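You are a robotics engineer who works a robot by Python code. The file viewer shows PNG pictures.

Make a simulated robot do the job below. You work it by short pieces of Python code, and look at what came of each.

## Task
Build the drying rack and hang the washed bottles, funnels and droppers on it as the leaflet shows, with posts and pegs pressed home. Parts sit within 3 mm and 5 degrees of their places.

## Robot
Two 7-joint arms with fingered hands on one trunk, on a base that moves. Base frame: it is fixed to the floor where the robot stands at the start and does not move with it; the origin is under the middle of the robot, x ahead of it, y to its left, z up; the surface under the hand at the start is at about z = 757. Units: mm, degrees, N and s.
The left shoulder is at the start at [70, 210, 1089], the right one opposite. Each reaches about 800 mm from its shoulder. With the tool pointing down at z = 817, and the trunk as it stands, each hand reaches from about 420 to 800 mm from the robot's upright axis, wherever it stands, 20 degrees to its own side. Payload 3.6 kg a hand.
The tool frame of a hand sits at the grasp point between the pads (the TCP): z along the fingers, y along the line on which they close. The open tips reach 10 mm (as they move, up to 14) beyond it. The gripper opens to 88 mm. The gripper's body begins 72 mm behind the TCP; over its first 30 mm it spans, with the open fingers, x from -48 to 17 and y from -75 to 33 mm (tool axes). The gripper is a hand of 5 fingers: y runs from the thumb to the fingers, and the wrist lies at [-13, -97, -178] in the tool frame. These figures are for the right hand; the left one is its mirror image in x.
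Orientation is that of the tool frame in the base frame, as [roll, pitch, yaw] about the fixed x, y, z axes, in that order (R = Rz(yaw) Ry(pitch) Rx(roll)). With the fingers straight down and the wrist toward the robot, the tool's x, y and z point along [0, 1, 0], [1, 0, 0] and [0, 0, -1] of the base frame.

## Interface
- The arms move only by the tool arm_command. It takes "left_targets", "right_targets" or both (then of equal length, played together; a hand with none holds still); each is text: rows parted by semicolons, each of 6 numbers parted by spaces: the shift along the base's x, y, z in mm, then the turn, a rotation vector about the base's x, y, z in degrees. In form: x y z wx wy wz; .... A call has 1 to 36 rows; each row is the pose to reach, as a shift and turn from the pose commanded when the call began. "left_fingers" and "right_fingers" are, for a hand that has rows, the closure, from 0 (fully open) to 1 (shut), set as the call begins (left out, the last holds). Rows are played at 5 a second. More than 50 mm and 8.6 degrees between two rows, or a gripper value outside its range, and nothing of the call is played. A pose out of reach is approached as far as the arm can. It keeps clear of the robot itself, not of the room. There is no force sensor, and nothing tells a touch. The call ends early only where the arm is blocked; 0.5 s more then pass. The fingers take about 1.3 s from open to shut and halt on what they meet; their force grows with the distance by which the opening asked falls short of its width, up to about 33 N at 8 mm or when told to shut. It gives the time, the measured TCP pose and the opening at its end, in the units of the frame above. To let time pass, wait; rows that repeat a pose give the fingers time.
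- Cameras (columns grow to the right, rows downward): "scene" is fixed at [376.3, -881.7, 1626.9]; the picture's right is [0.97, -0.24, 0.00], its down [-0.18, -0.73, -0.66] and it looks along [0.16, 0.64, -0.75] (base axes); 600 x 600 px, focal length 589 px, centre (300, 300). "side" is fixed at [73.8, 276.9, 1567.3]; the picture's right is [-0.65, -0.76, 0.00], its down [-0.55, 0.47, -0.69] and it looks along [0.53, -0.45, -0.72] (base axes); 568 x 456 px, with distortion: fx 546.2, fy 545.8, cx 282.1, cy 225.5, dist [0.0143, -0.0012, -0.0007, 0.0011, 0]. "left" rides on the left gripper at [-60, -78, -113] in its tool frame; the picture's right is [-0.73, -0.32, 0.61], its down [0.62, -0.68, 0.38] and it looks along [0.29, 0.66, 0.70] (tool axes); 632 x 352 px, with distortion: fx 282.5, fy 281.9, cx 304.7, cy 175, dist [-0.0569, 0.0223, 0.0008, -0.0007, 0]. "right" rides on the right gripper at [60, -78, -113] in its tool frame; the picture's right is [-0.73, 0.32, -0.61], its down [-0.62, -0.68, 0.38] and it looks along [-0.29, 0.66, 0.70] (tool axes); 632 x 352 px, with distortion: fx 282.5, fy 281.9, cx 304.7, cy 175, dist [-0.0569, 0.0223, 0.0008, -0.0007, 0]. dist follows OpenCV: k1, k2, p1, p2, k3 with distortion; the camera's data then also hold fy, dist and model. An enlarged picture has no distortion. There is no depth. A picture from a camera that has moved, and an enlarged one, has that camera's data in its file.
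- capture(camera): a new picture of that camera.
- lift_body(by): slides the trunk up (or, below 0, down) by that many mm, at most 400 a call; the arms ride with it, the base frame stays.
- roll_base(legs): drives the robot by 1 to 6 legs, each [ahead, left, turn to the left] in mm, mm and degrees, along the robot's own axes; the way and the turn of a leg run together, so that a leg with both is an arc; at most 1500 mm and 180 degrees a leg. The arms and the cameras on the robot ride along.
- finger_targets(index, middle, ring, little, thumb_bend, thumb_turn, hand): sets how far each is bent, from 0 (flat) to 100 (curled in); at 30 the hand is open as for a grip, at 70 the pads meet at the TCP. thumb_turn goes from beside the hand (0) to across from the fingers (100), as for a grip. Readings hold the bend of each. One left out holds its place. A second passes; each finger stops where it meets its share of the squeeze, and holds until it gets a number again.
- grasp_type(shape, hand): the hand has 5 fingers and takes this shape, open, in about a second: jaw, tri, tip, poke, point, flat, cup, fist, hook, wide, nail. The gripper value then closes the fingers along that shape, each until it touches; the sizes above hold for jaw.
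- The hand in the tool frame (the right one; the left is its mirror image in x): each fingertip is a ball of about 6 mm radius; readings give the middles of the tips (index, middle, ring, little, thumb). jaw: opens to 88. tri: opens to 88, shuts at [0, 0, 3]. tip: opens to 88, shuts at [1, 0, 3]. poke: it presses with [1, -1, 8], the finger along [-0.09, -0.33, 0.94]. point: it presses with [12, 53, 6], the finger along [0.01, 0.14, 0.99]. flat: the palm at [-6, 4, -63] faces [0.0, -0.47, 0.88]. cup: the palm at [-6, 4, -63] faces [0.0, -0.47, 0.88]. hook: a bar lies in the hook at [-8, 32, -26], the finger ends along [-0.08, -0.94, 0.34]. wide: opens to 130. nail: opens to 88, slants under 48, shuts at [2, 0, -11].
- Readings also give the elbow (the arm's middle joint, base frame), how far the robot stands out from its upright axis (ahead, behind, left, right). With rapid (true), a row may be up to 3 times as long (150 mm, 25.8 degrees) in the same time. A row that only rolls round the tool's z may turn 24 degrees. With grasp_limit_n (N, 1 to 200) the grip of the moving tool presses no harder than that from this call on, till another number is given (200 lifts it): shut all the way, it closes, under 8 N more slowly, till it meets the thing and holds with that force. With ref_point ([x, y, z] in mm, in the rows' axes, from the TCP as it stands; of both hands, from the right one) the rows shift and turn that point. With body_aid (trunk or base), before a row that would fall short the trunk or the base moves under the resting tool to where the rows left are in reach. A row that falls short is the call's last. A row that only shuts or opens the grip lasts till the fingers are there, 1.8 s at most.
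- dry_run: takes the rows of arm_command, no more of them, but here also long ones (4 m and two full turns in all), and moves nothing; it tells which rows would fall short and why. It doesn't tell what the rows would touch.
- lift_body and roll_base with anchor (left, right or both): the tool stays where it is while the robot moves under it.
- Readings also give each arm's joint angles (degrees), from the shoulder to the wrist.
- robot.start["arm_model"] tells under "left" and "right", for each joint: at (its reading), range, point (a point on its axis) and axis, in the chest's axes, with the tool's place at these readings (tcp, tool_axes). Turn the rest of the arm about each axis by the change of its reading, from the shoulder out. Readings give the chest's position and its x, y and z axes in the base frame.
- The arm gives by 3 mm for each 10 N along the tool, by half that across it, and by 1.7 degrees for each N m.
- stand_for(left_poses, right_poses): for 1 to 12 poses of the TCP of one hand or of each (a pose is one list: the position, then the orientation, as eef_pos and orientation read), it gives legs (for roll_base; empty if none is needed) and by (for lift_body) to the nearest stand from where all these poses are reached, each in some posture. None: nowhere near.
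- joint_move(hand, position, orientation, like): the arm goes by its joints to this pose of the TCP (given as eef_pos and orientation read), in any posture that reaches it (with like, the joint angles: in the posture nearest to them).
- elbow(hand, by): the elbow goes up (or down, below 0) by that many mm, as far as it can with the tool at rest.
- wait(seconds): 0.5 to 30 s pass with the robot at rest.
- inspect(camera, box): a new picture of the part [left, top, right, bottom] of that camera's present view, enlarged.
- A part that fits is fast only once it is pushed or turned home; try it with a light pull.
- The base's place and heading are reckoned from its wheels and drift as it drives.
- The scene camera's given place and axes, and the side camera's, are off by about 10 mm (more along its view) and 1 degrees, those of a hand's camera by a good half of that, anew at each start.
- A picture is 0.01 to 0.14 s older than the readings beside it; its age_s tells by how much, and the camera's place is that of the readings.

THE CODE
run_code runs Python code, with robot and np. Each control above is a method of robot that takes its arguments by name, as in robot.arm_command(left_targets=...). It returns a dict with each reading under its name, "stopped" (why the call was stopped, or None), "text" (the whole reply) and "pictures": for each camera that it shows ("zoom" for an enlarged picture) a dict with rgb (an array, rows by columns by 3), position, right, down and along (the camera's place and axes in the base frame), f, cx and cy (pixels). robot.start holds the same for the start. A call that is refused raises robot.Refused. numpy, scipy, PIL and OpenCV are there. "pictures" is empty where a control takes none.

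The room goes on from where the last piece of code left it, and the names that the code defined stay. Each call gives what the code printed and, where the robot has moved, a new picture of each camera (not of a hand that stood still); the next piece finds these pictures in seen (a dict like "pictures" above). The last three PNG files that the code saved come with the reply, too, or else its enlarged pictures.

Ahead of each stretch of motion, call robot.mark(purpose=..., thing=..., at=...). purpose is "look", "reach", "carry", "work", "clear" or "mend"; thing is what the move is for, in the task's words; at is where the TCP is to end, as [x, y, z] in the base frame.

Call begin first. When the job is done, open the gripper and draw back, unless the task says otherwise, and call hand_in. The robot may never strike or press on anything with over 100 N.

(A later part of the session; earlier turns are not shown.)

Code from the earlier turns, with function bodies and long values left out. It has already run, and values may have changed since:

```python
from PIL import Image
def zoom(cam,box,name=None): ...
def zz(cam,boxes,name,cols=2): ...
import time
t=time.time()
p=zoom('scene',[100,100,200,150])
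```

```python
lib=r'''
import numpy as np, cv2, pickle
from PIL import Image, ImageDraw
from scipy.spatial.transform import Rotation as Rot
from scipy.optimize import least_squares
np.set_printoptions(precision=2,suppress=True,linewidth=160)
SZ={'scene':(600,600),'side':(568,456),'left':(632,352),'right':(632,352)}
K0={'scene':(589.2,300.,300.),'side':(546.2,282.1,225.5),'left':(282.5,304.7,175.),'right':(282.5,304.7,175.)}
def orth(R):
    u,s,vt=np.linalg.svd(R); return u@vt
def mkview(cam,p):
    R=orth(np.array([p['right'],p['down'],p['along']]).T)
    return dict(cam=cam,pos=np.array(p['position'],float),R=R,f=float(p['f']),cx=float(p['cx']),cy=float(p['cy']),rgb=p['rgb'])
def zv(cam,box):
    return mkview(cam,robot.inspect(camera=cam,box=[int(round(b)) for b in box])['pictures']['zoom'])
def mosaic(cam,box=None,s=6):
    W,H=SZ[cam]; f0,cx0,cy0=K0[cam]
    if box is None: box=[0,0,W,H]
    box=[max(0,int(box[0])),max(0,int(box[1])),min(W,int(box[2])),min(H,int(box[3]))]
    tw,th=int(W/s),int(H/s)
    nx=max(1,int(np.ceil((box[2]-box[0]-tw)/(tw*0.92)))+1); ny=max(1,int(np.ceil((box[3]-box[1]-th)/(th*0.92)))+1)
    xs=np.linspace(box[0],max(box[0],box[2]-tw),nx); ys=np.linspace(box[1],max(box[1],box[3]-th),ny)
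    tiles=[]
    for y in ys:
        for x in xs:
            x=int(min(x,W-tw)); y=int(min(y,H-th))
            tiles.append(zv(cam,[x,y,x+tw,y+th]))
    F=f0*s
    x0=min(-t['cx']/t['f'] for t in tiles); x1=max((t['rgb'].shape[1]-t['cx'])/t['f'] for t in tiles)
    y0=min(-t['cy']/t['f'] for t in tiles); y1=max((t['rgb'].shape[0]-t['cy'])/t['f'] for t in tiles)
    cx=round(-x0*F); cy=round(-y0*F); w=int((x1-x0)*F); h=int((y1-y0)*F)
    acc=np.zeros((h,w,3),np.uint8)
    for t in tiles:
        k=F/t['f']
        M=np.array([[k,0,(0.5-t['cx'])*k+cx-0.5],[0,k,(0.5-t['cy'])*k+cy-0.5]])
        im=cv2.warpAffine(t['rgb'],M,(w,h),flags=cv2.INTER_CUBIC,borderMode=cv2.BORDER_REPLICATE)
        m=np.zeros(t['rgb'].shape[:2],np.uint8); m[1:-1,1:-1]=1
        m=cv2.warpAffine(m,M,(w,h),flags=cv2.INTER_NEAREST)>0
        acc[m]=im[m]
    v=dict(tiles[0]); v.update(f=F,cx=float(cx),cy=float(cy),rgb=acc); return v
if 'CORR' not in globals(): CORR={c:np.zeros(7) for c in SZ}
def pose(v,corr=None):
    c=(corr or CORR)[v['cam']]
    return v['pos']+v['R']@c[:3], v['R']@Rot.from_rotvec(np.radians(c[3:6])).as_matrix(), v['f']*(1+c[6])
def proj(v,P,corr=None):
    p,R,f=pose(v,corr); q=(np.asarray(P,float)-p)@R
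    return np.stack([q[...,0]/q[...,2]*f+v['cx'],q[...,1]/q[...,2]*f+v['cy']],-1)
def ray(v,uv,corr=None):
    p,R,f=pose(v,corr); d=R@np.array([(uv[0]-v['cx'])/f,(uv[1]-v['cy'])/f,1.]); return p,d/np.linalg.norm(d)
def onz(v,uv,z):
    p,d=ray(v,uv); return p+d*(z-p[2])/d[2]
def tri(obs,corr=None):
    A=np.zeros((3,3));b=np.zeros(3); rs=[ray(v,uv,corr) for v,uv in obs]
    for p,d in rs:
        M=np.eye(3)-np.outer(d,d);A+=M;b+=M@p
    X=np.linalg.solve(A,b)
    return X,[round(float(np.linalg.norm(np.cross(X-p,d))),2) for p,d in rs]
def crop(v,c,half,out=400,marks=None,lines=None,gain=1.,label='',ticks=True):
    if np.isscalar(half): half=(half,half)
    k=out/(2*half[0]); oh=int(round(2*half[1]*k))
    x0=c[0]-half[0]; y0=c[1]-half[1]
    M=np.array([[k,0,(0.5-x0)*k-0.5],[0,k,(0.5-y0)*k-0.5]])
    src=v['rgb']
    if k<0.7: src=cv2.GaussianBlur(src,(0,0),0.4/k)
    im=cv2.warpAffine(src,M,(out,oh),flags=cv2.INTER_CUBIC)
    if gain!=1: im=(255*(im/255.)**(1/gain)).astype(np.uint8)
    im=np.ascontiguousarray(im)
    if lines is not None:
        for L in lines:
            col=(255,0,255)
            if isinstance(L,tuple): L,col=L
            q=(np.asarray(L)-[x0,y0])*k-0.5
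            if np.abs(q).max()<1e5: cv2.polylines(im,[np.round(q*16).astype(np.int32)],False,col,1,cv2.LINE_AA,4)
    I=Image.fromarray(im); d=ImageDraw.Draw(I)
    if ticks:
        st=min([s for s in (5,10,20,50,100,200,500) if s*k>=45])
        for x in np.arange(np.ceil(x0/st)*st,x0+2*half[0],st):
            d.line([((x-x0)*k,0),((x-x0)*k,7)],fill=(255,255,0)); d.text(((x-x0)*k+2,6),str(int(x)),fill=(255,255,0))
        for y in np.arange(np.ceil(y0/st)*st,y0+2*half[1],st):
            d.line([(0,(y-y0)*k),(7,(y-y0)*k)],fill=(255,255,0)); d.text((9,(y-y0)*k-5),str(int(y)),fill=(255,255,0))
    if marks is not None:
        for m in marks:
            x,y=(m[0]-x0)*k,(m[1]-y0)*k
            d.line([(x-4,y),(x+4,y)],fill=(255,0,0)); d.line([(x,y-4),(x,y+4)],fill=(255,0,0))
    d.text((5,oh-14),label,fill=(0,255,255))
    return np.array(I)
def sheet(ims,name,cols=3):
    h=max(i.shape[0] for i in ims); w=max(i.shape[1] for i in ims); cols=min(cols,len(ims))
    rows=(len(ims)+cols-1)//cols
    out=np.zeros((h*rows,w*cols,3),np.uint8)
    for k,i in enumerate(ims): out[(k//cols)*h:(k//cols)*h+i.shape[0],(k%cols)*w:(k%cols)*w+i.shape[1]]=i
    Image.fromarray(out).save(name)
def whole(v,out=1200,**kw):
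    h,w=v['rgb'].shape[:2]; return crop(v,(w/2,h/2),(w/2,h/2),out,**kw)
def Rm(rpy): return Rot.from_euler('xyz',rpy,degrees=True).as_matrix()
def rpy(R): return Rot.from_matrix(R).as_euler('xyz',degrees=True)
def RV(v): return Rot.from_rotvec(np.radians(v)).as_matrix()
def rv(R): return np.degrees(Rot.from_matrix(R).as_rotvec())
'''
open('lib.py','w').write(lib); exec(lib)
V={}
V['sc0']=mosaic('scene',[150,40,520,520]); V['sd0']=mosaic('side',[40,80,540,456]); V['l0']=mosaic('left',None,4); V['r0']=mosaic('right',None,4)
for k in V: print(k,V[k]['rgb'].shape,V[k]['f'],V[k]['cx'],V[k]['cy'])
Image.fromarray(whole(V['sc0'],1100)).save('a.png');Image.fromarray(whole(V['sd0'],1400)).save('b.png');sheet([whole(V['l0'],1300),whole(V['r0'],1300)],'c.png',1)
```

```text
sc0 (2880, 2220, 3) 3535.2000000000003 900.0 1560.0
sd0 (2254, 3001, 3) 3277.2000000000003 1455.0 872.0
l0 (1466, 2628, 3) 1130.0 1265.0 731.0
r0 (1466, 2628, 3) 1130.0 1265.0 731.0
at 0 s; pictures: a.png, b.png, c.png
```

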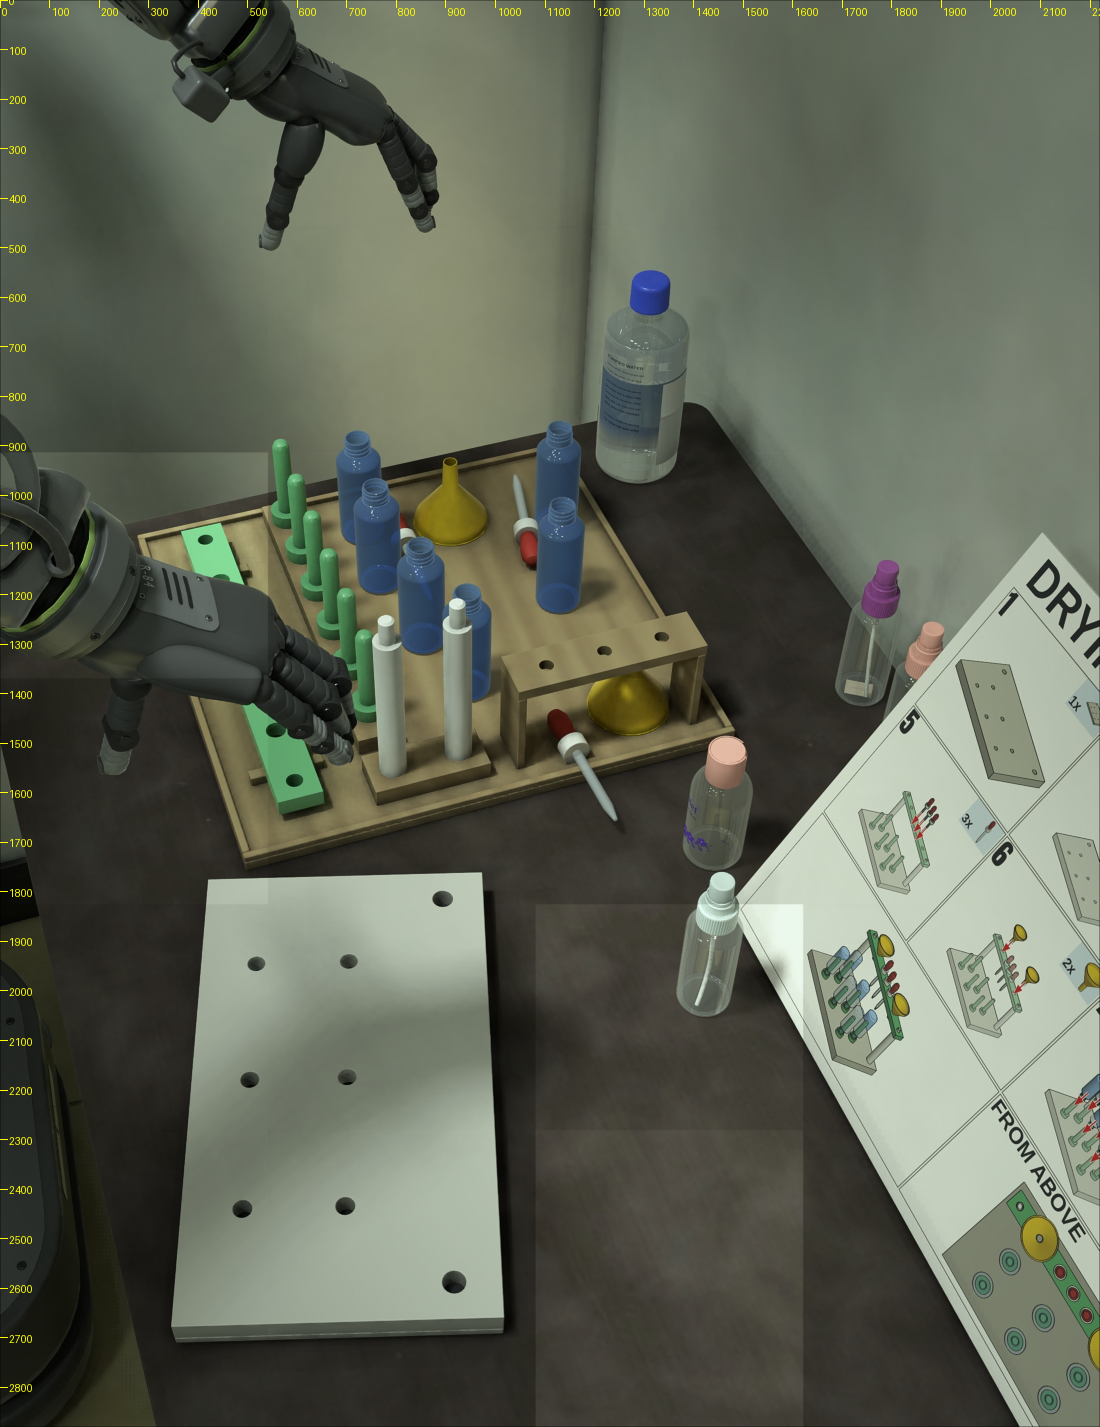

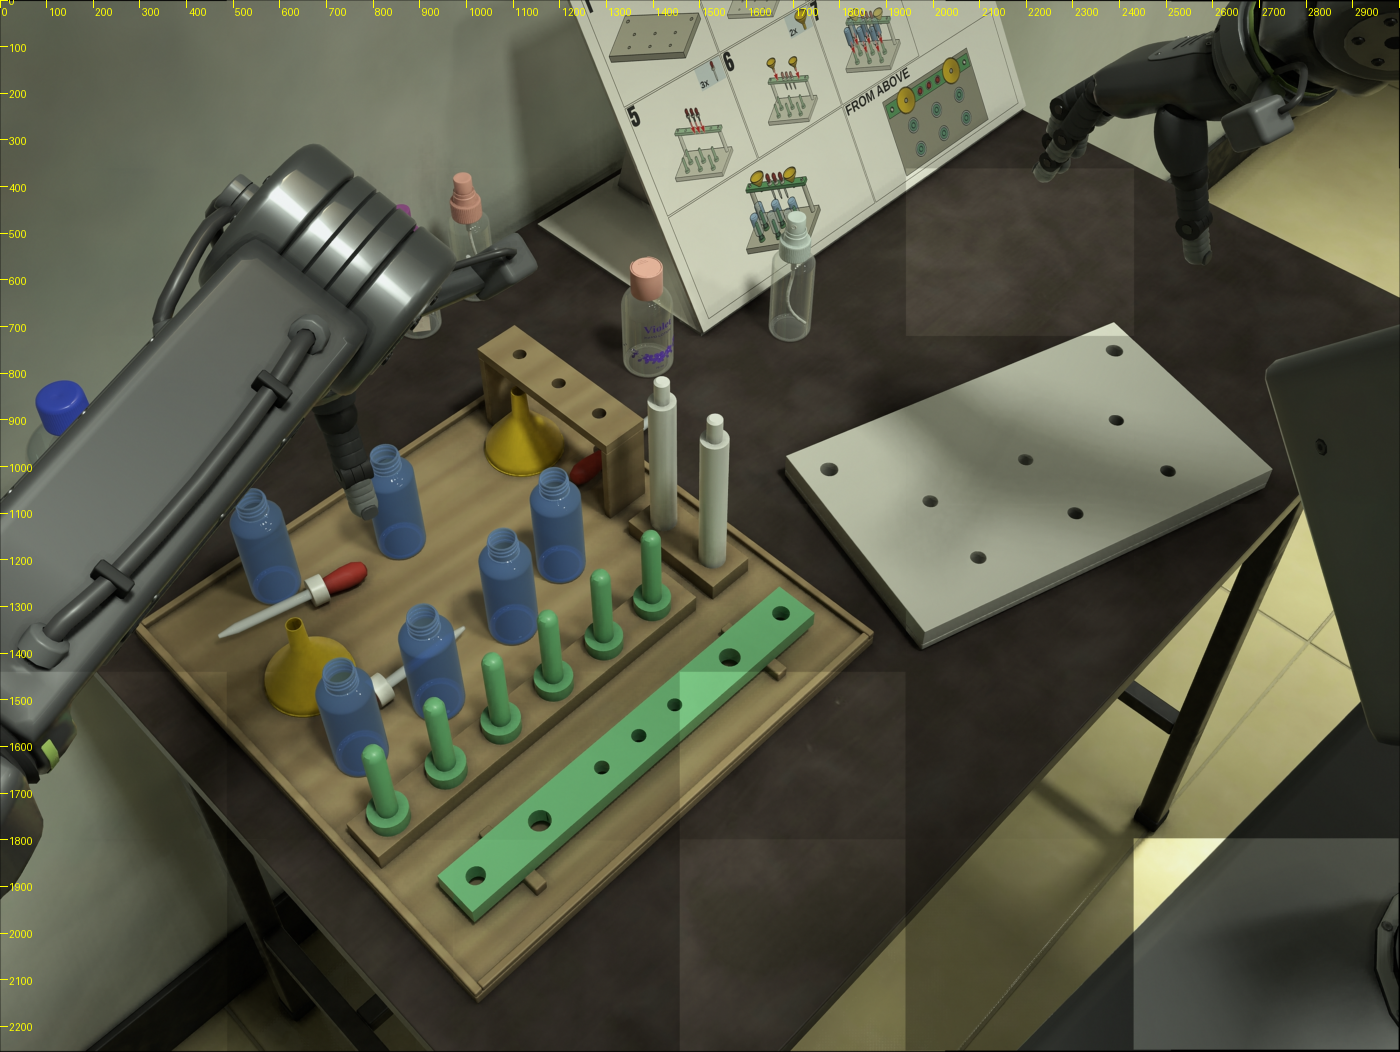

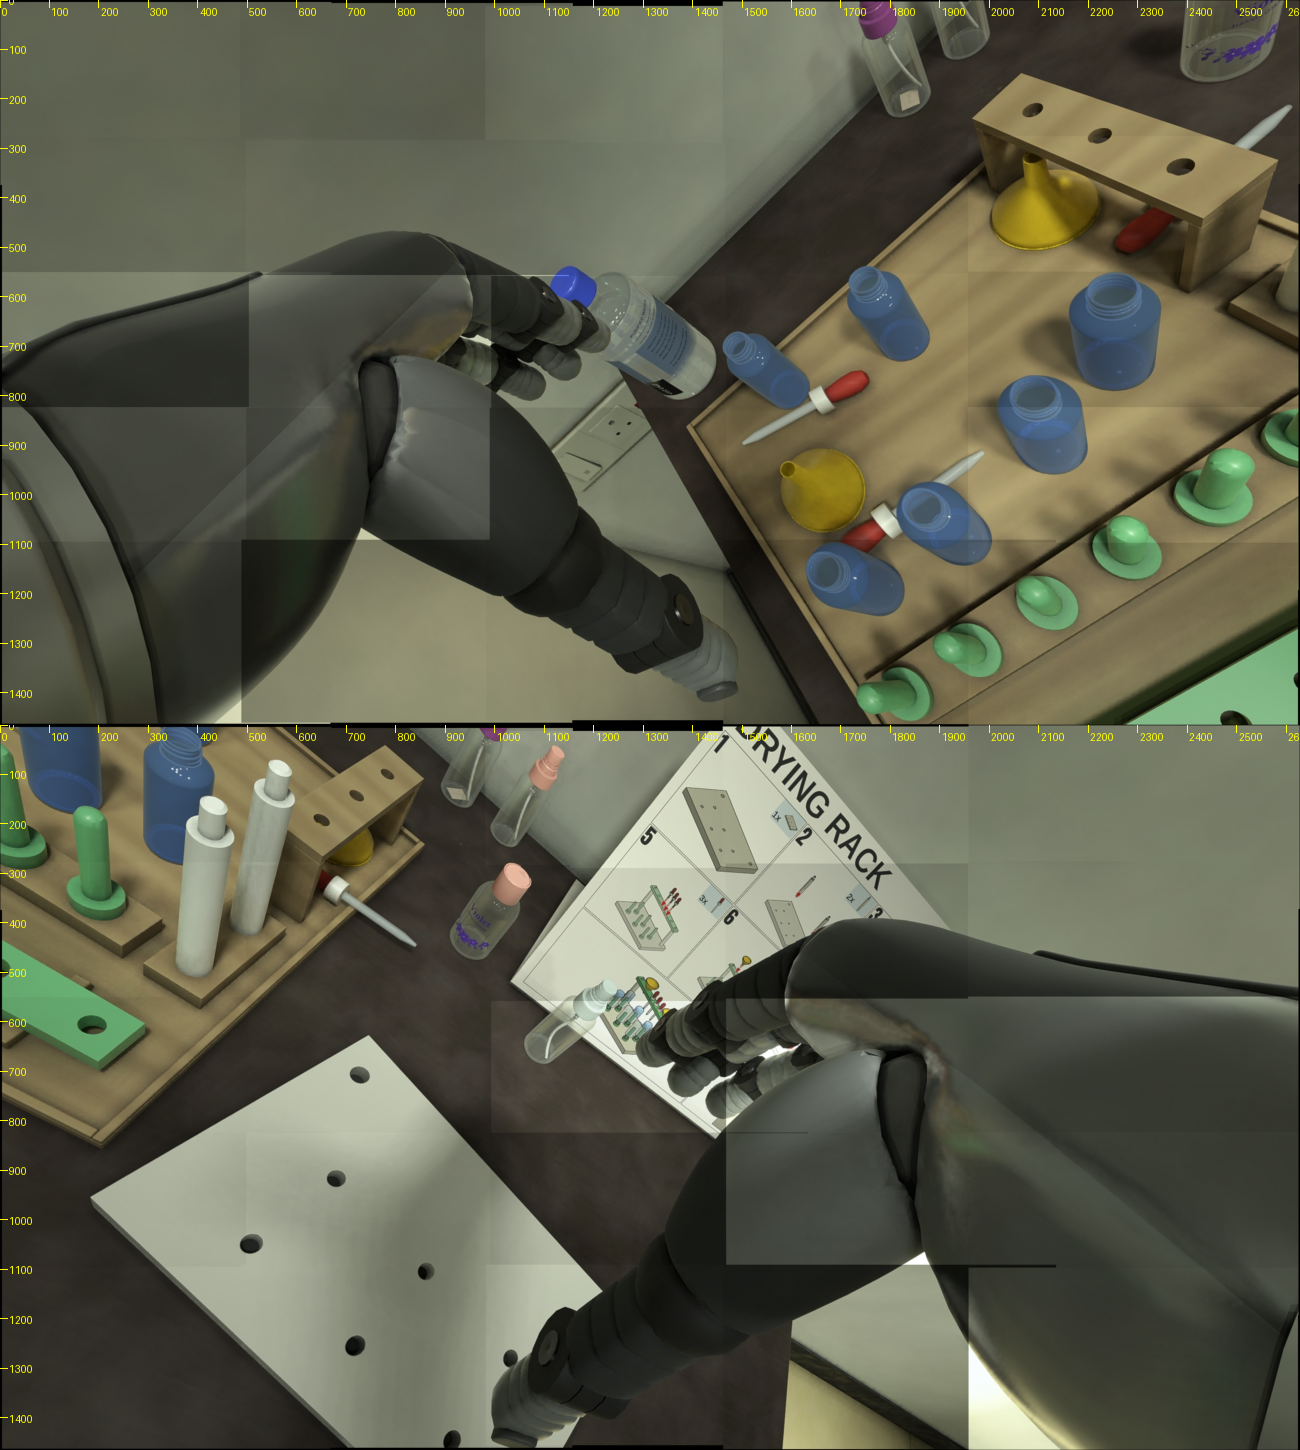

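```python
lib2=r'''
from scipy.ndimage import map_coordinates, gaussian_filter
def fit_ell(v,c,rmin,rmax,sign=1,it=3,chan=None):
    c=np.array(c,float); R=int(rmax*1.8)+6
    x0,y0=max(0,int(c[0])-R),max(0,int(c[1])-R)
    sub=v['rgb'][y0:y0+2*R,x0:x0+2*R].astype(float)
    g=gaussian_filter(sub.mean(2) if chan is None else sub@np.array(chan,float),0.8)
    an=np.linspace(0,2*np.pi,72,endpoint=False); rs=np.arange(rmin,rmax,0.25)
    for _ in range(it):
        X=c[0]-x0-0.5+np.outer(np.cos(an),rs); Y=c[1]-y0-0.5+np.outer(np.sin(an),rs)
        pr=map_coordinates(g,[Y,X],order=1,mode='nearest'); d=np.gradient(pr,axis=1)*sign
        pts=[]
        for i in range(len(an)):
            di=d[i]; m=di.max()
            pk=[j for j in range(1,len(rs)-1) if di[j]>=di[j-1] and di[j]>=di[j+1] and di[j]>0.5*m]
            if pk: j=pk[-1]; pts.append([X[i,j]+x0+0.5,Y[i,j]+y0+0.5])
        pts=np.array(pts,np.float32); keep=np.ones(len(pts),bool)
        for _ in range(4):
            (ex,ey),(a,b),th=cv2.fitEllipse(pts[keep]); t=np.radians(th)
            q=(pts-[ex,ey])@np.array([[np.cos(t),-np.sin(t)],[np.sin(t),np.cos(t)]])
            e=np.abs(np.hypot(q[:,0]/(a/2),q[:,1]/(b/2))-1)*(a+b)/4
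            keep=e<max(0.6,2.5*np.median(e))
        c=np.array([ex,ey])
    s=np.linspace(0,2*np.pi,50)
    L=np.c_[a/2*np.cos(s),b/2*np.sin(s)]@np.array([[np.cos(t),np.sin(t)],[-np.sin(t),np.cos(t)]])+c
    return c,(a,b),L
'''
open('lib2.py','w').write(lib2); exec(lib2)
ap={'sc0':(2.018,0,dict(PA=(442,899),PB=(454,1281),h1=(256,963),h2=(249,1079),h3=(242,1208),h4=(348,961),h5=(347,1077),h6=(345,1205),r1=(294,780),r7=(205,539),s1=(546,664),s2=(604,650),s3=(661,636))),
'sd0':(2.1436,0,dict(PA=(829,469),PB=(1114,350),h1=(978,557),h2=(1075,513),h3=(1167,470),h4=(930,500),h5=(1025,459),h6=(1116,420),r1=(780,613),r2=(729,657),r3=(674,704),r4=(638,735),r5=(601,767),r6=(539,820),r7=(475,875),s1=(598,413),s2=(558,383),s3=(519,354))),
'l0':(2.0215,0,dict(s1=(1181,166),s2=(1100,135),s3=(1032,109))),
'r0':(2.0215,725,dict(PA=(359,1074),h4=(336,1178),h1=(251,1243),h5=(426,1271),h2=(355,1345),r1=(92,1024),s1=(321,820),s2=(356,795),s3=(387,774)))}
OBS={}; ims=[]; ELL={}
for vn,(k,oy,d) in ap.items():
    for n,(x,y) in d.items():
        c,ab,L=fit_ell(V[vn],(x*k,(y-oy)*k),6,33 if (vn in('l0',) or n in('r1','r2','r6','r7','PB')) else 26)
        OBS[(vn,n)]=c; ELL[(vn,n)]=ab
        ims.append(crop(V[vn],c,40,160,marks=[c],lines=[L],label=vn+n,ticks=False))
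sheet(ims,'a.png',8)
```

```text
at 0 s; pictures: a.png
```

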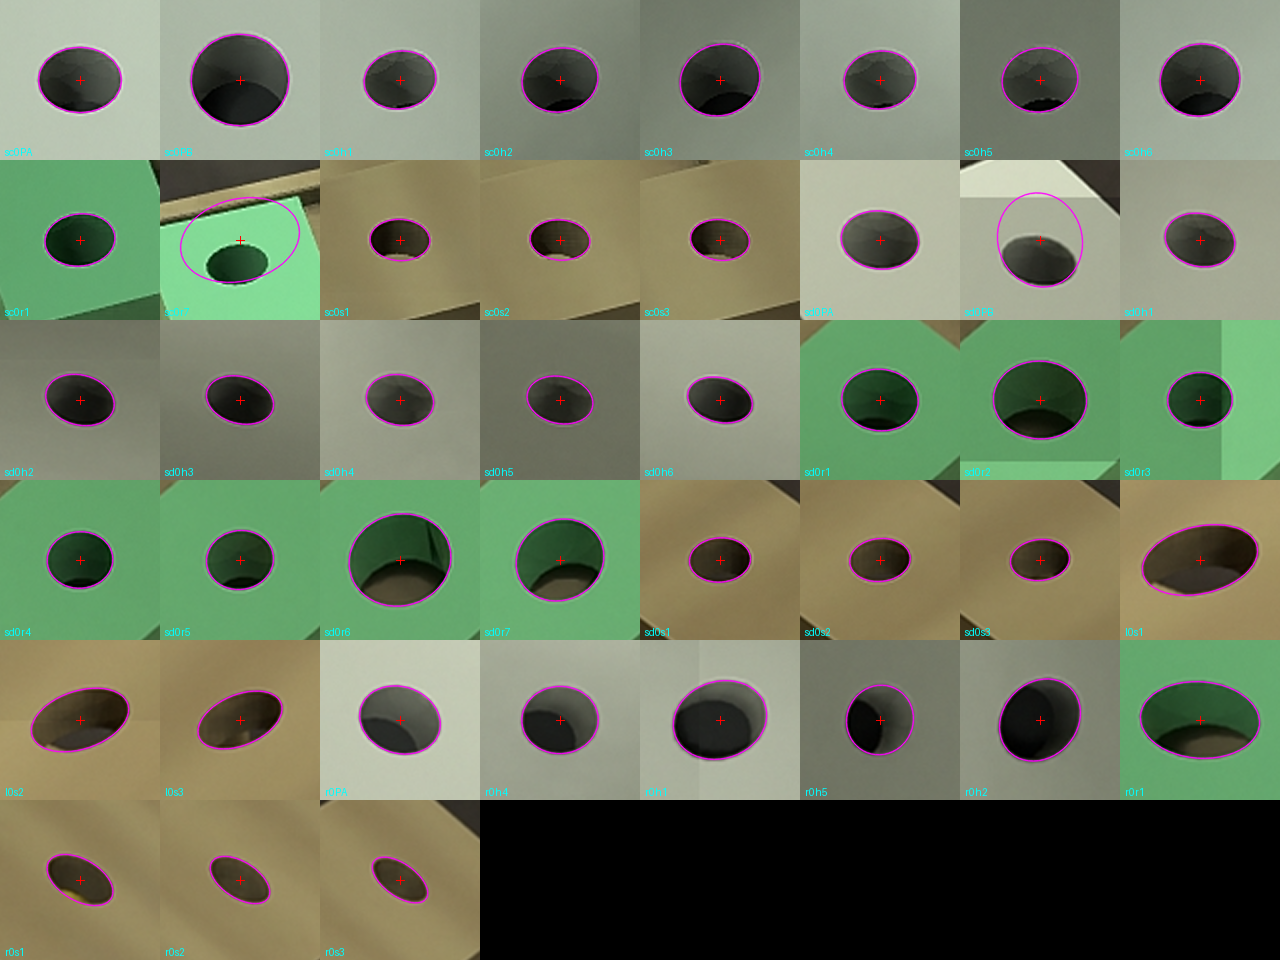

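```python
for vn,n,c,r in [('sc0','r7',(205*2.018,539*2.018),18),('sd0','PB',(1114*2.1436,350*2.1436),22)]:
    c,ab,L=fit_ell(V[vn],c,6,r if n=='r7' else 21); OBS[(vn,n)]=c; ELL[(vn,n)]=ab; print(vn,n,c,ab)
ap2={'sc0':(2.018,0,dict(b1=(357,438),b2=(375,486),b3=(420,545),b4=(467,592),b5=(559,428),b6=(562,504),pa=(386,621),pb=(457,604),f1=(450,462),d1=(516,476),d3=(617,820))),
'sd0':(2.1436,0,dict(b1=(338,668),b2=(421,613),b3=(502,538),b4=(553,476),b5=(250,497),b6=(384,453),pa=(714,420),pb=(661,382),f1=(294,623),f2=(517,392),d1=(220,636),d2=(464,629))),
'l0':(2.0215,0,dict(b1=(826,570),b2=(924,506),b3=(1036,395),b4=(1113,290),b5=(737,344),b6=(865,278),f1=(787,468),f2=(1032,157),d1=(744,443),d2=(982,454),d3=(1290,107))),
'r0':(2.0215,725,dict(pa=(213,805),pb=(279,768),d3=(415,944)))}
ims=[]
for vn,(k,oy,d) in ap2.items():
    for n,(x,y) in d.items():
        c=np.round([x*k,(y-oy)*k]); OBS[(vn,n)]=c
        ims.append(crop(V[vn],c,60 if vn=='l0' and n[0]=='b' else 40,240,marks=[c],label=vn+n+str(c),gain=1.3))
sheet(ims[:20],'a.png',5); sheet(ims[20:],'b.png',5)
```

```text
sc0 r7 [ 414.68 1089.19] (19.97773551940918, 30.869314193725586)
sd0 PB [2388.95  751.82] (23.98863983154297, 37.531654357910156)
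at 0 s; pictures: a.png, b.png
```

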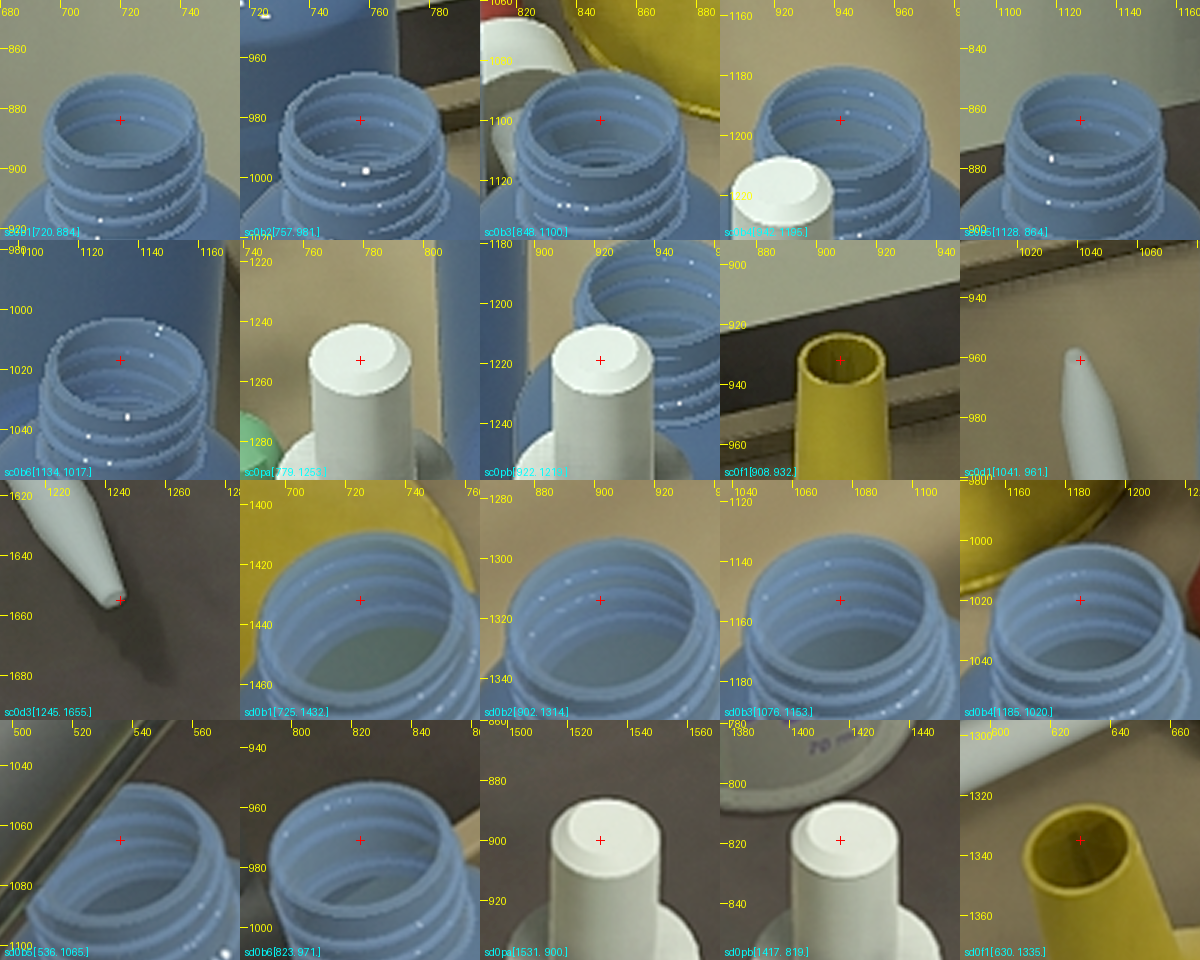

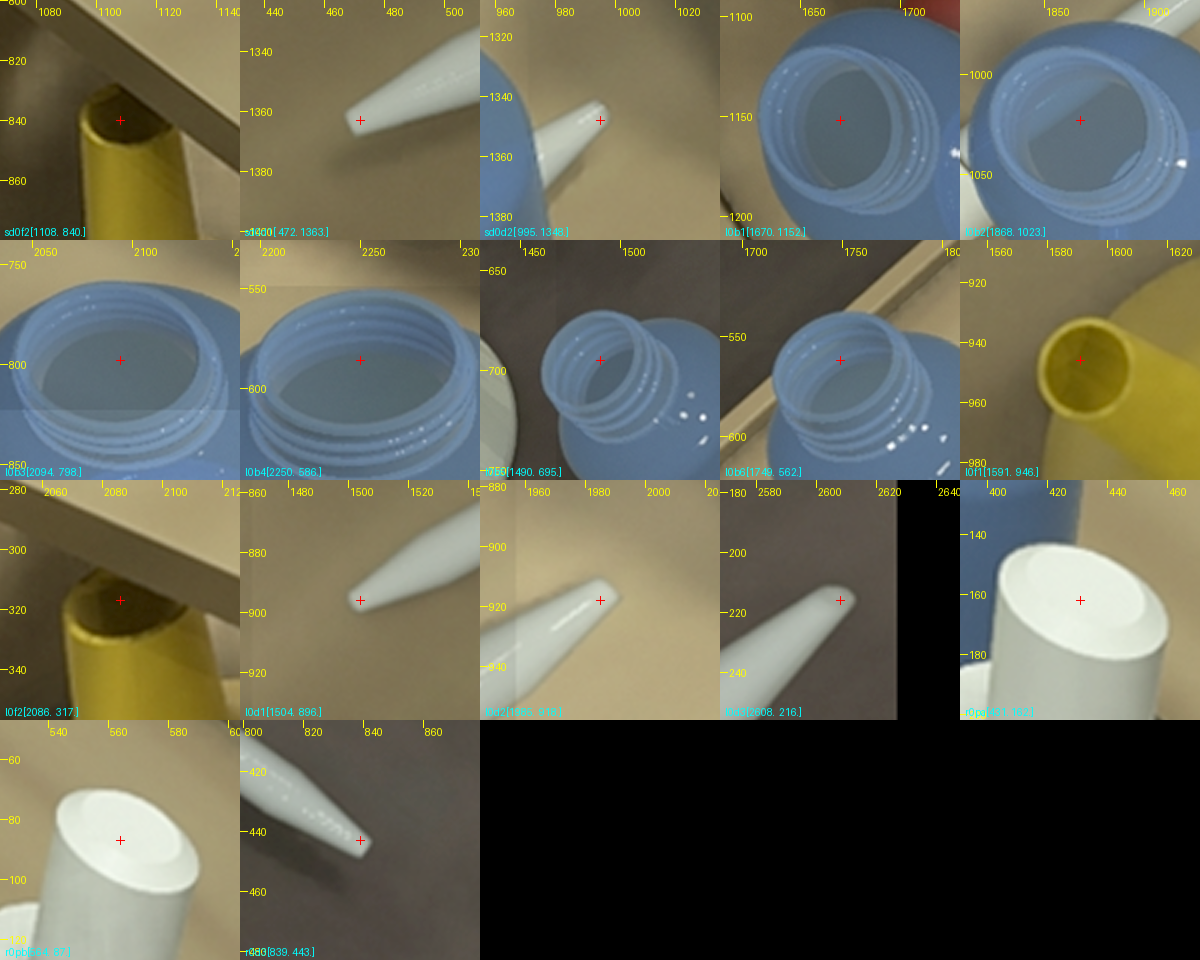

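```python
man={'sc0':dict(b1=(721,884),b2=(757.8,981.3),b3=(848.3,1100.8),b4=(942.7,1195.7),b5=(1130,863.5),b6=(1135.7,1020.2),pa=(778.7,1250.3),pb=(921.2,1216),f1=(908.7,931.5),d1=(1039,958.3),d3=(1243,1655)),
'sd0':dict(b1=(726.2,1436.7),b2=(904.3,1319.8),b3=(1077.3,1155.3),b4=(1186.7,1023.5),b5=(535.7,1069),b6=(822.2,973.3),pa=(1533.3,896.5),pb=(1418.8,815.8),f1=(629.8,1338),f2=(1110.5,838.3),d1=(468.7,1365),d2=(995.7,1344)),
'l0':dict(b1=(1664,1153),b2=(1863.5,1024.5),b3=(2090,794.8),b4=(2253,587.2),b5=(1485.5,696),b6=(1746.7,564.2),f1=(1593,949),f2=(2087,318.3),d1=(1502,897),d2=(1987.7,913.7),d3=(2609,214)),
'r0':dict(pa=(430.3,158.3),pb=(565.7,83.8),d3=(841,446))}
for vn,d in man.items():
    for n,c in d.items(): OBS[(vn,n)]=np.array(c,float)
lib3=r'''
CAMS=['scene','side','left','right']
def bundle(OBS,KNOWN=(),groups=(),zpri=(),verbose=True,sigpose=(0.4,0.08)):
    names=sorted({n for (vn,n) in OBS if sum(1 for (a,b) in OBS if b==n)>1})
    X0=np.array([tri([(V[a],OBS[(a,b)]) for (a,b) in OBS if b==n])[0] for n in names])
    ix={n:i for i,n in enumerate(names)}
    hv=sorted({a for (a,b) in OBS if V[a]['cam'] in('left','right') and b in ix})
    sig={'scene':[8,8,14,.7,.7,.7,.002],'side':[8,8,14,.7,.7,.7,.002],'left':[4,4,6,.45,.45,.45,.002],'right':[4,4,6,.45,.45,.45,.002]}
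    byv={}
    for (a,b),uv in OBS.items():
        if b in ix: byv.setdefault(a,[]).append((ix[b],uv,b))
    def res(x,lab=False):
        corr={c:x[7*i:7*i+7] for i,c in enumerate(CAMS)}; e=x[28:28+6*len(hv)].reshape(-1,6); X=x[28+6*len(hv):].reshape(-1,3)
        r=[];L=[]
        for a,l in byv.items():
            cc=corr
            if a in hv:
                cc=dict(corr); cc[V[a]['cam']]=corr[V[a]['cam']]+np.r_[e[hv.index(a)],0]
            d=proj(V[a],X[[i for i,_,_ in l]],cc)-np.array([u for _,u,_ in l])
            r.append(d.ravel()/1.0); L+=[(a,b,dd) for (_,_,b),dd in zip(l,d)]
        if lab: return L
        for (a,P,uv,s) in KNOWN:
            p,R,f=pose(V[a],corr); z=(P-p)@R[:,2]
            r.append((proj(V[a],P,corr)-uv)*z/f/s)
        for c in CAMS: r.append(corr[c]/sig[c])
        r.append((e/np.repeat(sigpose,3)).ravel())
        for g in groups:
            z=X[[ix[n] for n in g if n in ix],2]; r.append((z-z.mean())/0.15)
        for n,z,s in zpri: r.append([(X[ix[n],2]-z)/s])
        return np.concatenate(r)
    x0=np.r_[np.concatenate([CORR[c] for c in CAMS]),np.zeros(6*len(hv)),X0.ravel()]
    s=least_squares(res,x0,loss='soft_l1',f_scale=2,x_scale='jac')
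    for i,c in enumerate(CAMS): CORR[c]=s.x[7*i:7*i+7]
    X=s.x[28+6*len(hv):].reshape(-1,3)
    if verbose:
        for c in CAMS: print(c,np.round(CORR[c],3).tolist())
        L=res(s.x,True); print('rms px',np.sqrt(np.mean([d**2 for _,_,d in L])),[(a,b,np.round(d,1).tolist()) for a,b,d in L if np.abs(d).max()>2])
        for a,e in zip(hv,s.x[28:28+6*len(hv)].reshape(-1,6)): print(' ',a,e)
    return {n:X[i] for n,i in ix.items()}
def tips(r,h):
    return np.array(r[h+'_eef_pos'])+np.array(r[h+'_fingertips'])@Rm(r[h+'_orientation']).T
def circ(c,r,n=(0,0,1),k=40):
    n=np.array(n,float); n/=np.linalg.norm(n); a=np.cross(n,[1,0,0] if abs(n[0])<.9 else [0,1,0]); a/=np.linalg.norm(a); b=np.cross(n,a)
    s=np.linspace(0,2*np.pi,k); return np.array(c)+r*(np.outer(np.cos(s),a)+np.outer(np.sin(s),b))
def ball(v,c,r): return proj(v,circ(c,r,np.array(c)-pose(v)[0]))
'''
open('lib3.py','w').write(lib3); exec(lib3)
GR=[['PA','PB','h1','h2','h3','h4','h5','h6'],['b1','b2','b3','b4','b5','b6'],['s1','s2','s3'],['pa','pb'],['r1','r7'],['f1','f2']]
P=bundle(OBS,groups=GR)
for n,x in P.items(): print(n,x)
S=robot.start; ims=[]
for h,vs in [('left',['sc0','sd0','l0']),('right',['sc0','sd0','r0'])]:
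    T=tips(S,h)
    for vn in vs:
        for i in (0,4):
            c=proj(V[vn],T[i]); ims.append(crop(V[vn],c,100,300,lines=[ball(V[vn],t,6) for t in T],gain=1.8,label=h+vn+str(i)+str(c)))
sheet(ims,'a.png',4)
```

```text
scene [3.578, -2.092, -1.843, 0.58, -0.283, 0.572, 0.0]
side [1.64, 3.416, -0.89, 0.314, 0.138, 0.369, -0.0]
left [-0.558, 0.309, -6.04, -0.242, -0.329, 0.179, -0.001]
right [-0.57, -0.239, 5.56, -0.08, -0.01, 0.26, -0.0]
rms px 0.28584409231055447 []
  l0 [-0.01  0.   -0.02 -0.01 -0.01  0.01]
  r0 [-0.01 -0.    0.02 -0.   -0.    0.01]
PA [ 528.79 -253.18  787.36]
PB [ 474.08 -493.42  787.36]
b1 [557.76 105.01 860.82]
b2 [558.53  49.53 860.81]
b3 [573.76 -18.36 860.81]
b4 [591.81 -70.88 860.84]
b5 [699.56  78.82 860.84]
b6 [677.17  -2.99 860.8 ]
d1 [681.93 128.89 783.32]
d2 [587.08   9.51 783.86]
d3 [ 650.3  -217.33  783.51]
f1 [624.24  99.94 830.09]
f2 [ 692.5  -115.23  830.09]
h1 [ 411.27 -271.87  787.36]
h2 [ 393.76 -348.76  787.36]
h3 [ 376.22 -425.68  787.38]
h4 [ 464.14 -283.95  787.36]
h5 [ 446.64 -360.85  787.37]
h6 [ 429.15 -437.67  787.37]
pa [ 523.8  -141.8   918.51]
pb [ 567.91 -138.6   918.52]
r1 [ 459.78 -141.67  793.42]
r7 [441.58 103.99 793.4 ]
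s1 [ 627.27 -134.34  846.69]
s2 [ 666.59 -131.46  846.69]
s3 [ 705.9  -128.58  846.68]
at 0 s; pictures: a.png
```

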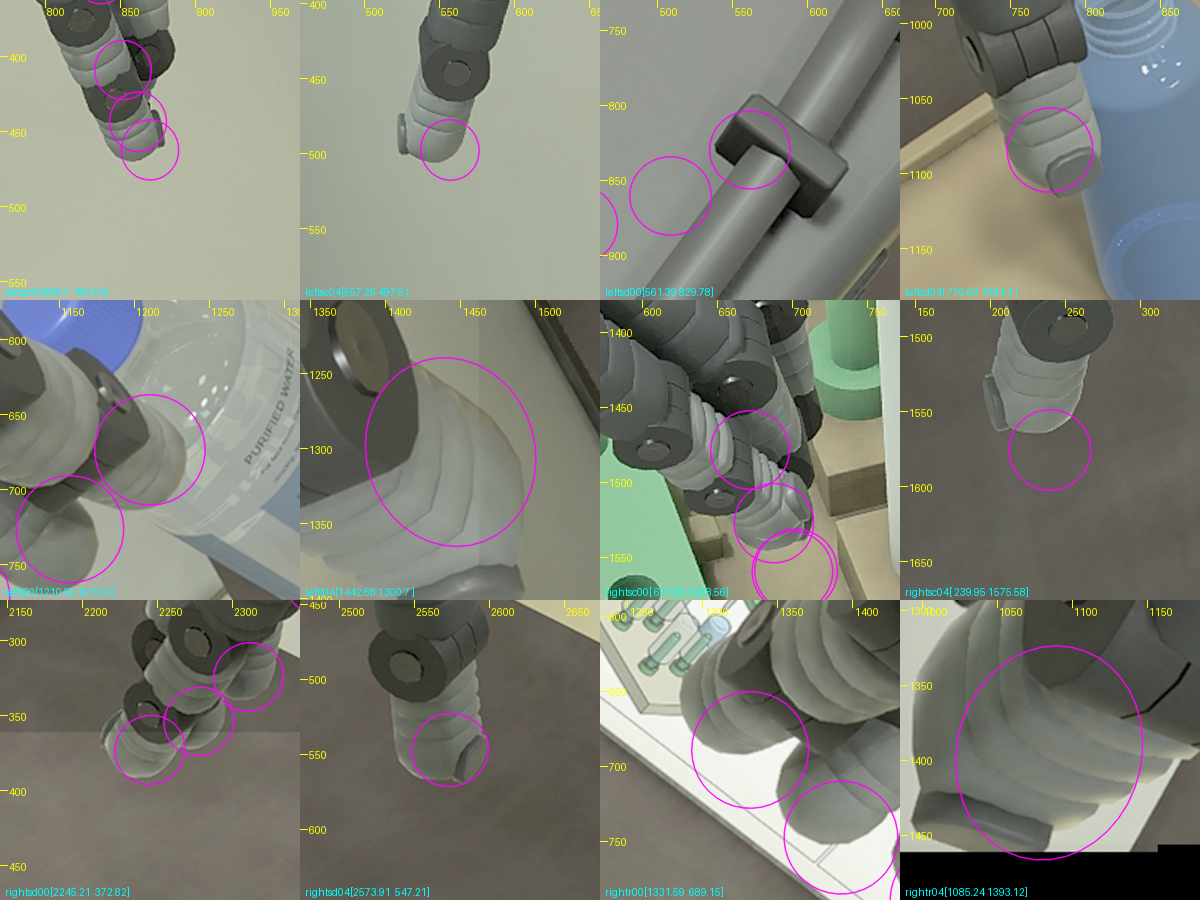

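```python
TL=tips(S,'left');TR=tips(S,'right')
KN=[('sc0',TL[4],np.array([546.6,486.8]),1.),('sc0',TL[0],np.array([857.7,450]),1.),('sd0',TL[4],np.array([777.5,1084]),1.),('sc0',TR[4],np.array([232,1537.6]),1.),('sd0',TR[4],np.array([2565.2,542.5]),1.),('sd0',TR[0],np.array([2237,368.8]),1.)]
P=bundle(OBS,KN,groups=GR)
for n,x in P.items(): print(n,x)
D=lambda a,b:np.linalg.norm(P[a]-P[b])
print(D('PA','PB'),D('h1','h3'),D('h1','h4'),D('s1','s3'),D('r1','r7'),D('pa','pb'))
ims=[]
for h,vs in [('left',['sc0','sd0','l0']),('right',['sc0','sd0','r0'])]:
    T=tips(S,h)
    for vn in vs:
        for i in (0,4):
            c=proj(V[vn],T[i]); ims.append(crop(V[vn],c,100,300,lines=[ball(V[vn],t,6) for t in T],gain=1.8,label=h+vn+str(i)+str(c)))
sheet(ims,'a.png',4)
```

```text
scene [5.812, 6.06, -11.897, 0.62, -0.199, 0.631, -0.0]
side [1.765, 4.186, -4.694, 0.306, 0.18, 0.463, -0.0]
left [1.573, -1.05, -2.978, -0.182, -0.316, 0.258, -0.001]
right [1.122, 3.997, 9.16, -0.136, 0.039, 0.334, -0.0]
rms px 0.28878567214852296 []
  l0 [ 0.02 -0.01 -0.01 -0.01 -0.01  0.01]
  r0 [ 0.01  0.04  0.03 -0.    0.    0.01]
PA [ 531.32 -258.17  779.65]
PB [ 475.46 -501.33  779.63]
b1 [561.23 104.43 854.28]
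b2 [561.91  48.25 854.26]
b3 [577.2  -20.52 854.26]
b4 [595.38 -73.72 854.29]
b5 [704.78  77.68 854.3 ]
b6 [681.94  -5.13 854.25]
d1 [687.02 128.44 775.89]
d2 [590.76   7.72 776.34]
d3 [ 654.38 -222.09  775.89]
f1 [628.53  99.2  823.21]
f2 [ 697.21 -118.75  823.21]
h1 [ 412.28 -276.89  779.64]
h2 [ 394.4  -354.73  779.63]
h3 [ 376.51 -432.58  779.64]
h4 [ 465.79 -289.22  779.64]
h5 [ 447.92 -367.07  779.64]
h6 [ 430.07 -444.81  779.63]
pa [ 526.38 -145.43  912.59]
pb [ 571.04 -142.28  912.6 ]
r1 [ 461.61 -145.16  785.93]
r7 [443.64 103.63 785.91]
s1 [ 631.19 -138.05  839.9 ]
s2 [ 671.  -135.2  839.9]
s3 [ 710.82 -132.34  839.89]
249.49406262232833 159.74391823336006 54.9177489304395 79.83357214824949 249.4394448743693 44.77078595361643
at 0 s; pictures: a.png
```

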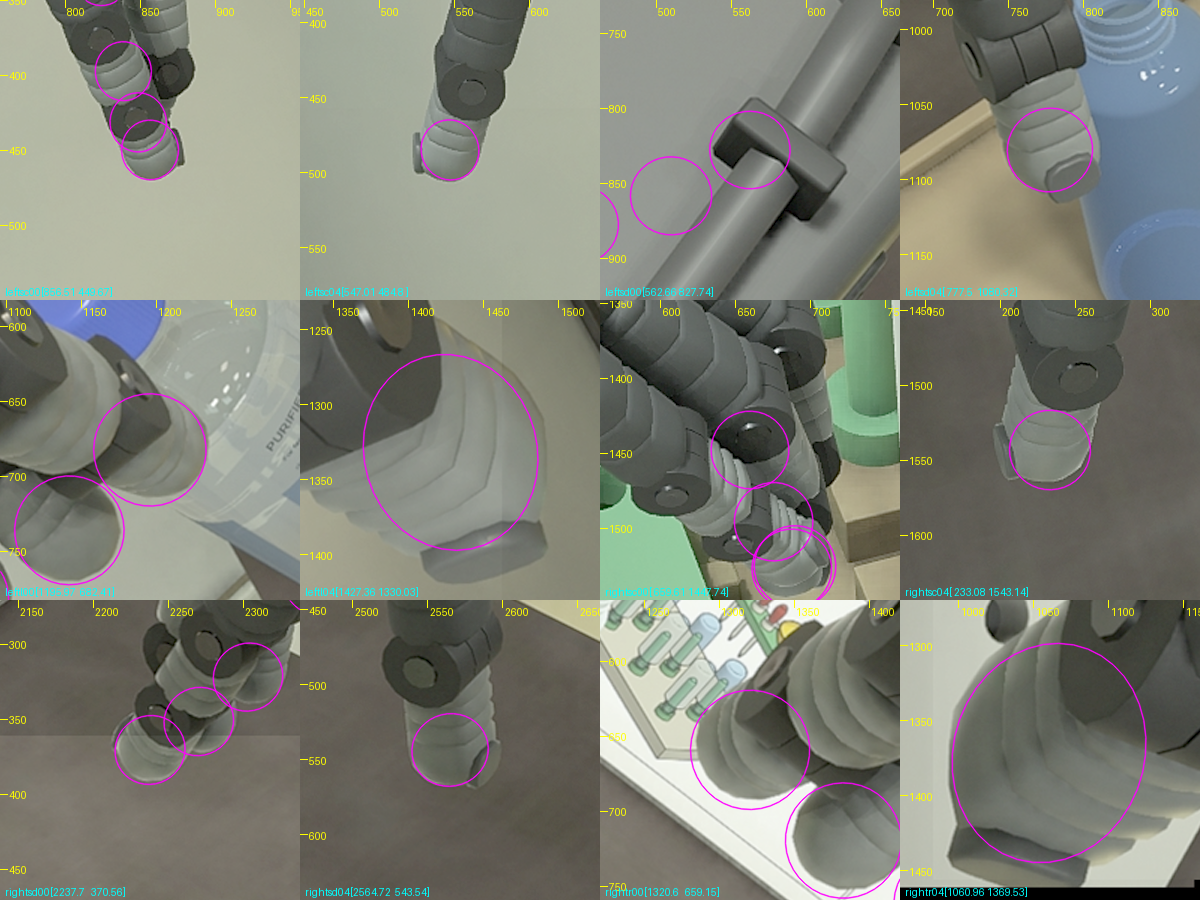

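```python
lib3=lib3.replace("zpri=(),verbose","zpri=(),dists=(),verbose").replace("        for n,z,s in zpri:","        for a,b,d_ in dists: r.append([(np.linalg.norm(X[ix[a]]-X[ix[b]])-d_)/0.1])\n        for n,z,s in zpri:")
open('lib3.py','w').write(lib3); exec(lib3)
DI=[('PA','PB',250),('h1','h3',160),('h4','h6',160),('r1','r7',250),('s1','s3',80)]
P=bundle(OBS,KN,groups=GR,dists=DI)
for n,x in P.items(): print(n,x)
def dia(vn,n):
    v=V[vn]; p,R,f=pose(v); z=(P[n]-p)@R[:,2]; dd=np.linalg.norm(P[n]-p); return max(ELL[(vn,n)])*z/f
for n in ['r2','r3','r4','r5','r6']: P[n]=onz(V['sd0'],OBS[('sd0',n)],P['r1'][2]); print(n,P[n],np.linalg.norm(P[n]-P['r1']))
print({n:round(dia('sd0',n),1) for n in ['PA','h1','h4','r1','r2','r3','r4','r6','r7','s1']})
print({n:round(dia('sc0',n),1) for n in ['PA','PB','h1','h4','r1','r7','s1']})
def vlines(v,c,zs,L=25):
    # horizontal rulers facing the camera at heights zs on a vertical axis
    p=pose(v)[0]; d=np.array([c[0]-p[0],c[1]-p[1],0]); d/=np.linalg.norm(d); u=np.array([d[1],-d[0],0])
    return [proj(v,np.array([[c[0],c[1],z]-u*L,[c[0],c[1],z]+u*L])) for z in zs]
def ortho(v,o,u,w,ext,k=6,gain=1.2,label='',lines=None):
    # image rectified on the plane o + a*u + b*w ; ext=(a0,a1,b0,b1); b up
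    a=np.arange(ext[0],ext[1],1/k)+.5/k; b=np.arange(ext[3],ext[2],-1/k)-.5/k
    X=np.array(o,float)+a[None,:,None]*np.array(u,float)+b[:,None,None]*np.array(w,float)
    q=(proj(v,X)-0.5).astype(np.float32)
    im=cv2.remap(v['rgb'],q[...,0],q[...,1],cv2.INTER_CUBIC); im=(255*(im/255.)**(1/gain)).astype(np.uint8)
    I=Image.fromarray(im); d=ImageDraw.Draw(I); st=5 if k>=6 else (10 if k>=3 else 20)
    for x in np.arange(np.ceil(ext[0]/st)*st,ext[1],st):
        xx=(x-ext[0])*k; d.line([(xx,0),(xx,6)],fill=(255,255,0)); d.text((xx-6,7),str(int(x)),fill=(255,255,0))
    for y in np.arange(np.ceil(ext[2]/st)*st,ext[3],st):
        yy=(ext[3]-y)*k; d.line([(0,yy),(6,yy)],fill=(255,255,0)); d.text((8,yy-5),str(int(y)),fill=(255,255,0))
    if lines is not None:
        for L in lines: d.line([((x-ext[0])*k,(ext[3]-y)*k) for x,y in L],fill=(255,0,255))
    d.text((30,im.shape[0]-12),label,fill=(0,255,255))
    return np.array(I)
def elev(v,c,z0,z1,half=25,k=6,label='',gain=1.2,lines=None):
    p=pose(v)[0]; d=np.array([c[0]-p[0],c[1]-p[1],0]); d/=np.linalg.norm(d); u=np.array([d[1],-d[0],0])
    return ortho(v,[c[0],c[1],0],u,[0,0,1],(-half,half,z0,z1),k,gain,label,lines)
sheet([elev(V['sc0'],P['pa'],760,930,25,label='post'),elev(V['sd0'],P['pa'],760,930,25),elev(V['sc0'],P['b6'],745,875,25,label='bottle'),elev(V['sd0'],P['b3'],745,875,25)],'a.png',4)
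sheet([elev(V['sc0'],P['f1'],735,840,35,label='funnel'),elev(V['sd0'],P['f1'],735,840,35),elev(V['sd0'],P['f2'],735,840,35)],'b.png',3)
sheet([ortho(V[v],[0,0,776],[0,-1,0],[1,0,0],(-160,260,400,780),2.2,label=v) for v in ['sd0','l0']],'c.png',2)
```

```text
scene [6.436, 6.342, -13.56, 0.612, -0.216, 0.61, -0.0]
side [1.937, 4.284, -5.933, 0.3, 0.158, 0.442, -0.0]
left [1.354, -0.884, -2.86, -0.199, -0.329, 0.239, -0.001]
right [1.318, 4.261, 9.201, -0.122, 0.035, 0.313, -0.0]
rms px 0.2900648047516773 []
  l0 [ 0.01 -0.01 -0.01 -0.01 -0.01  0.01]
  r0 [ 0.01  0.04  0.03 -0.    0.    0.01]
PA [ 531.6  -258.38  778.93]
PB [ 475.75 -502.06  778.91]
b1 [561.4  104.93 853.71]
b2 [562.1   48.64 853.69]
b3 [577.46 -20.25 853.69]
b4 [595.69 -73.55 853.71]
b5 [705.24  78.2  853.73]
b6 [682.4   -4.78 853.68]
d1 [687.44 129.06 775.13]
d2 [591.04   8.05 775.59]
d3 [ 654.89 -222.18  775.16]
f1 [628.83  99.73 822.56]
f2 [ 697.75 -118.61  822.56]
h1 [ 412.32 -277.22  778.92]
h2 [ 394.45 -355.2   778.91]
h3 [ 376.56 -433.17  778.92]
h4 [ 465.96 -289.51  778.92]
h5 [ 448.09 -367.53  778.92]
h6 [ 430.24 -445.46  778.92]
pa [ 526.58 -145.43  912.14]
pb [ 571.33 -142.24  912.16]
r1 [ 461.69 -145.22  785.23]
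r7 [443.56 104.11 785.21]
s1 [ 631.61 -137.98  839.29]
s2 [ 671.5  -135.1   839.29]
s3 [ 711.4  -132.23  839.29]
r2 [458.27 -98.39 785.23] 46.95422433569116
r3 [454.77 -50.47 785.23] 95.00103478681434
r4 [452.62 -20.57 785.23] 124.97794466931924
r5 [450.44   9.34 785.23] 154.97127677161305
r6 [446.97  57.21 785.23] 202.9618400835393
{'PA': np.float64(12.5), 'h1': np.float64(10.8), 'h4': np.float64(10.7), 'r1': np.float64(11.3), 'r2': np.float64(13.4), 'r3': np.float64(9.1), 'r4': np.float64(9.1), 'r6': np.float64(13.6), 'r7': np.float64(11.5), 's1': np.float64(9.4)}
{'PA': np.float64(12.6), 'PB': np.float64(12.5), 'h1': np.float64(10.7), 'h4': np.float64(10.6), 'r1': np.float64(11.2), 'r7': np.float64(11.3), 's1': np.float64(9.5)}
at 0 s; pictures: a.png, b.png, c.png
```

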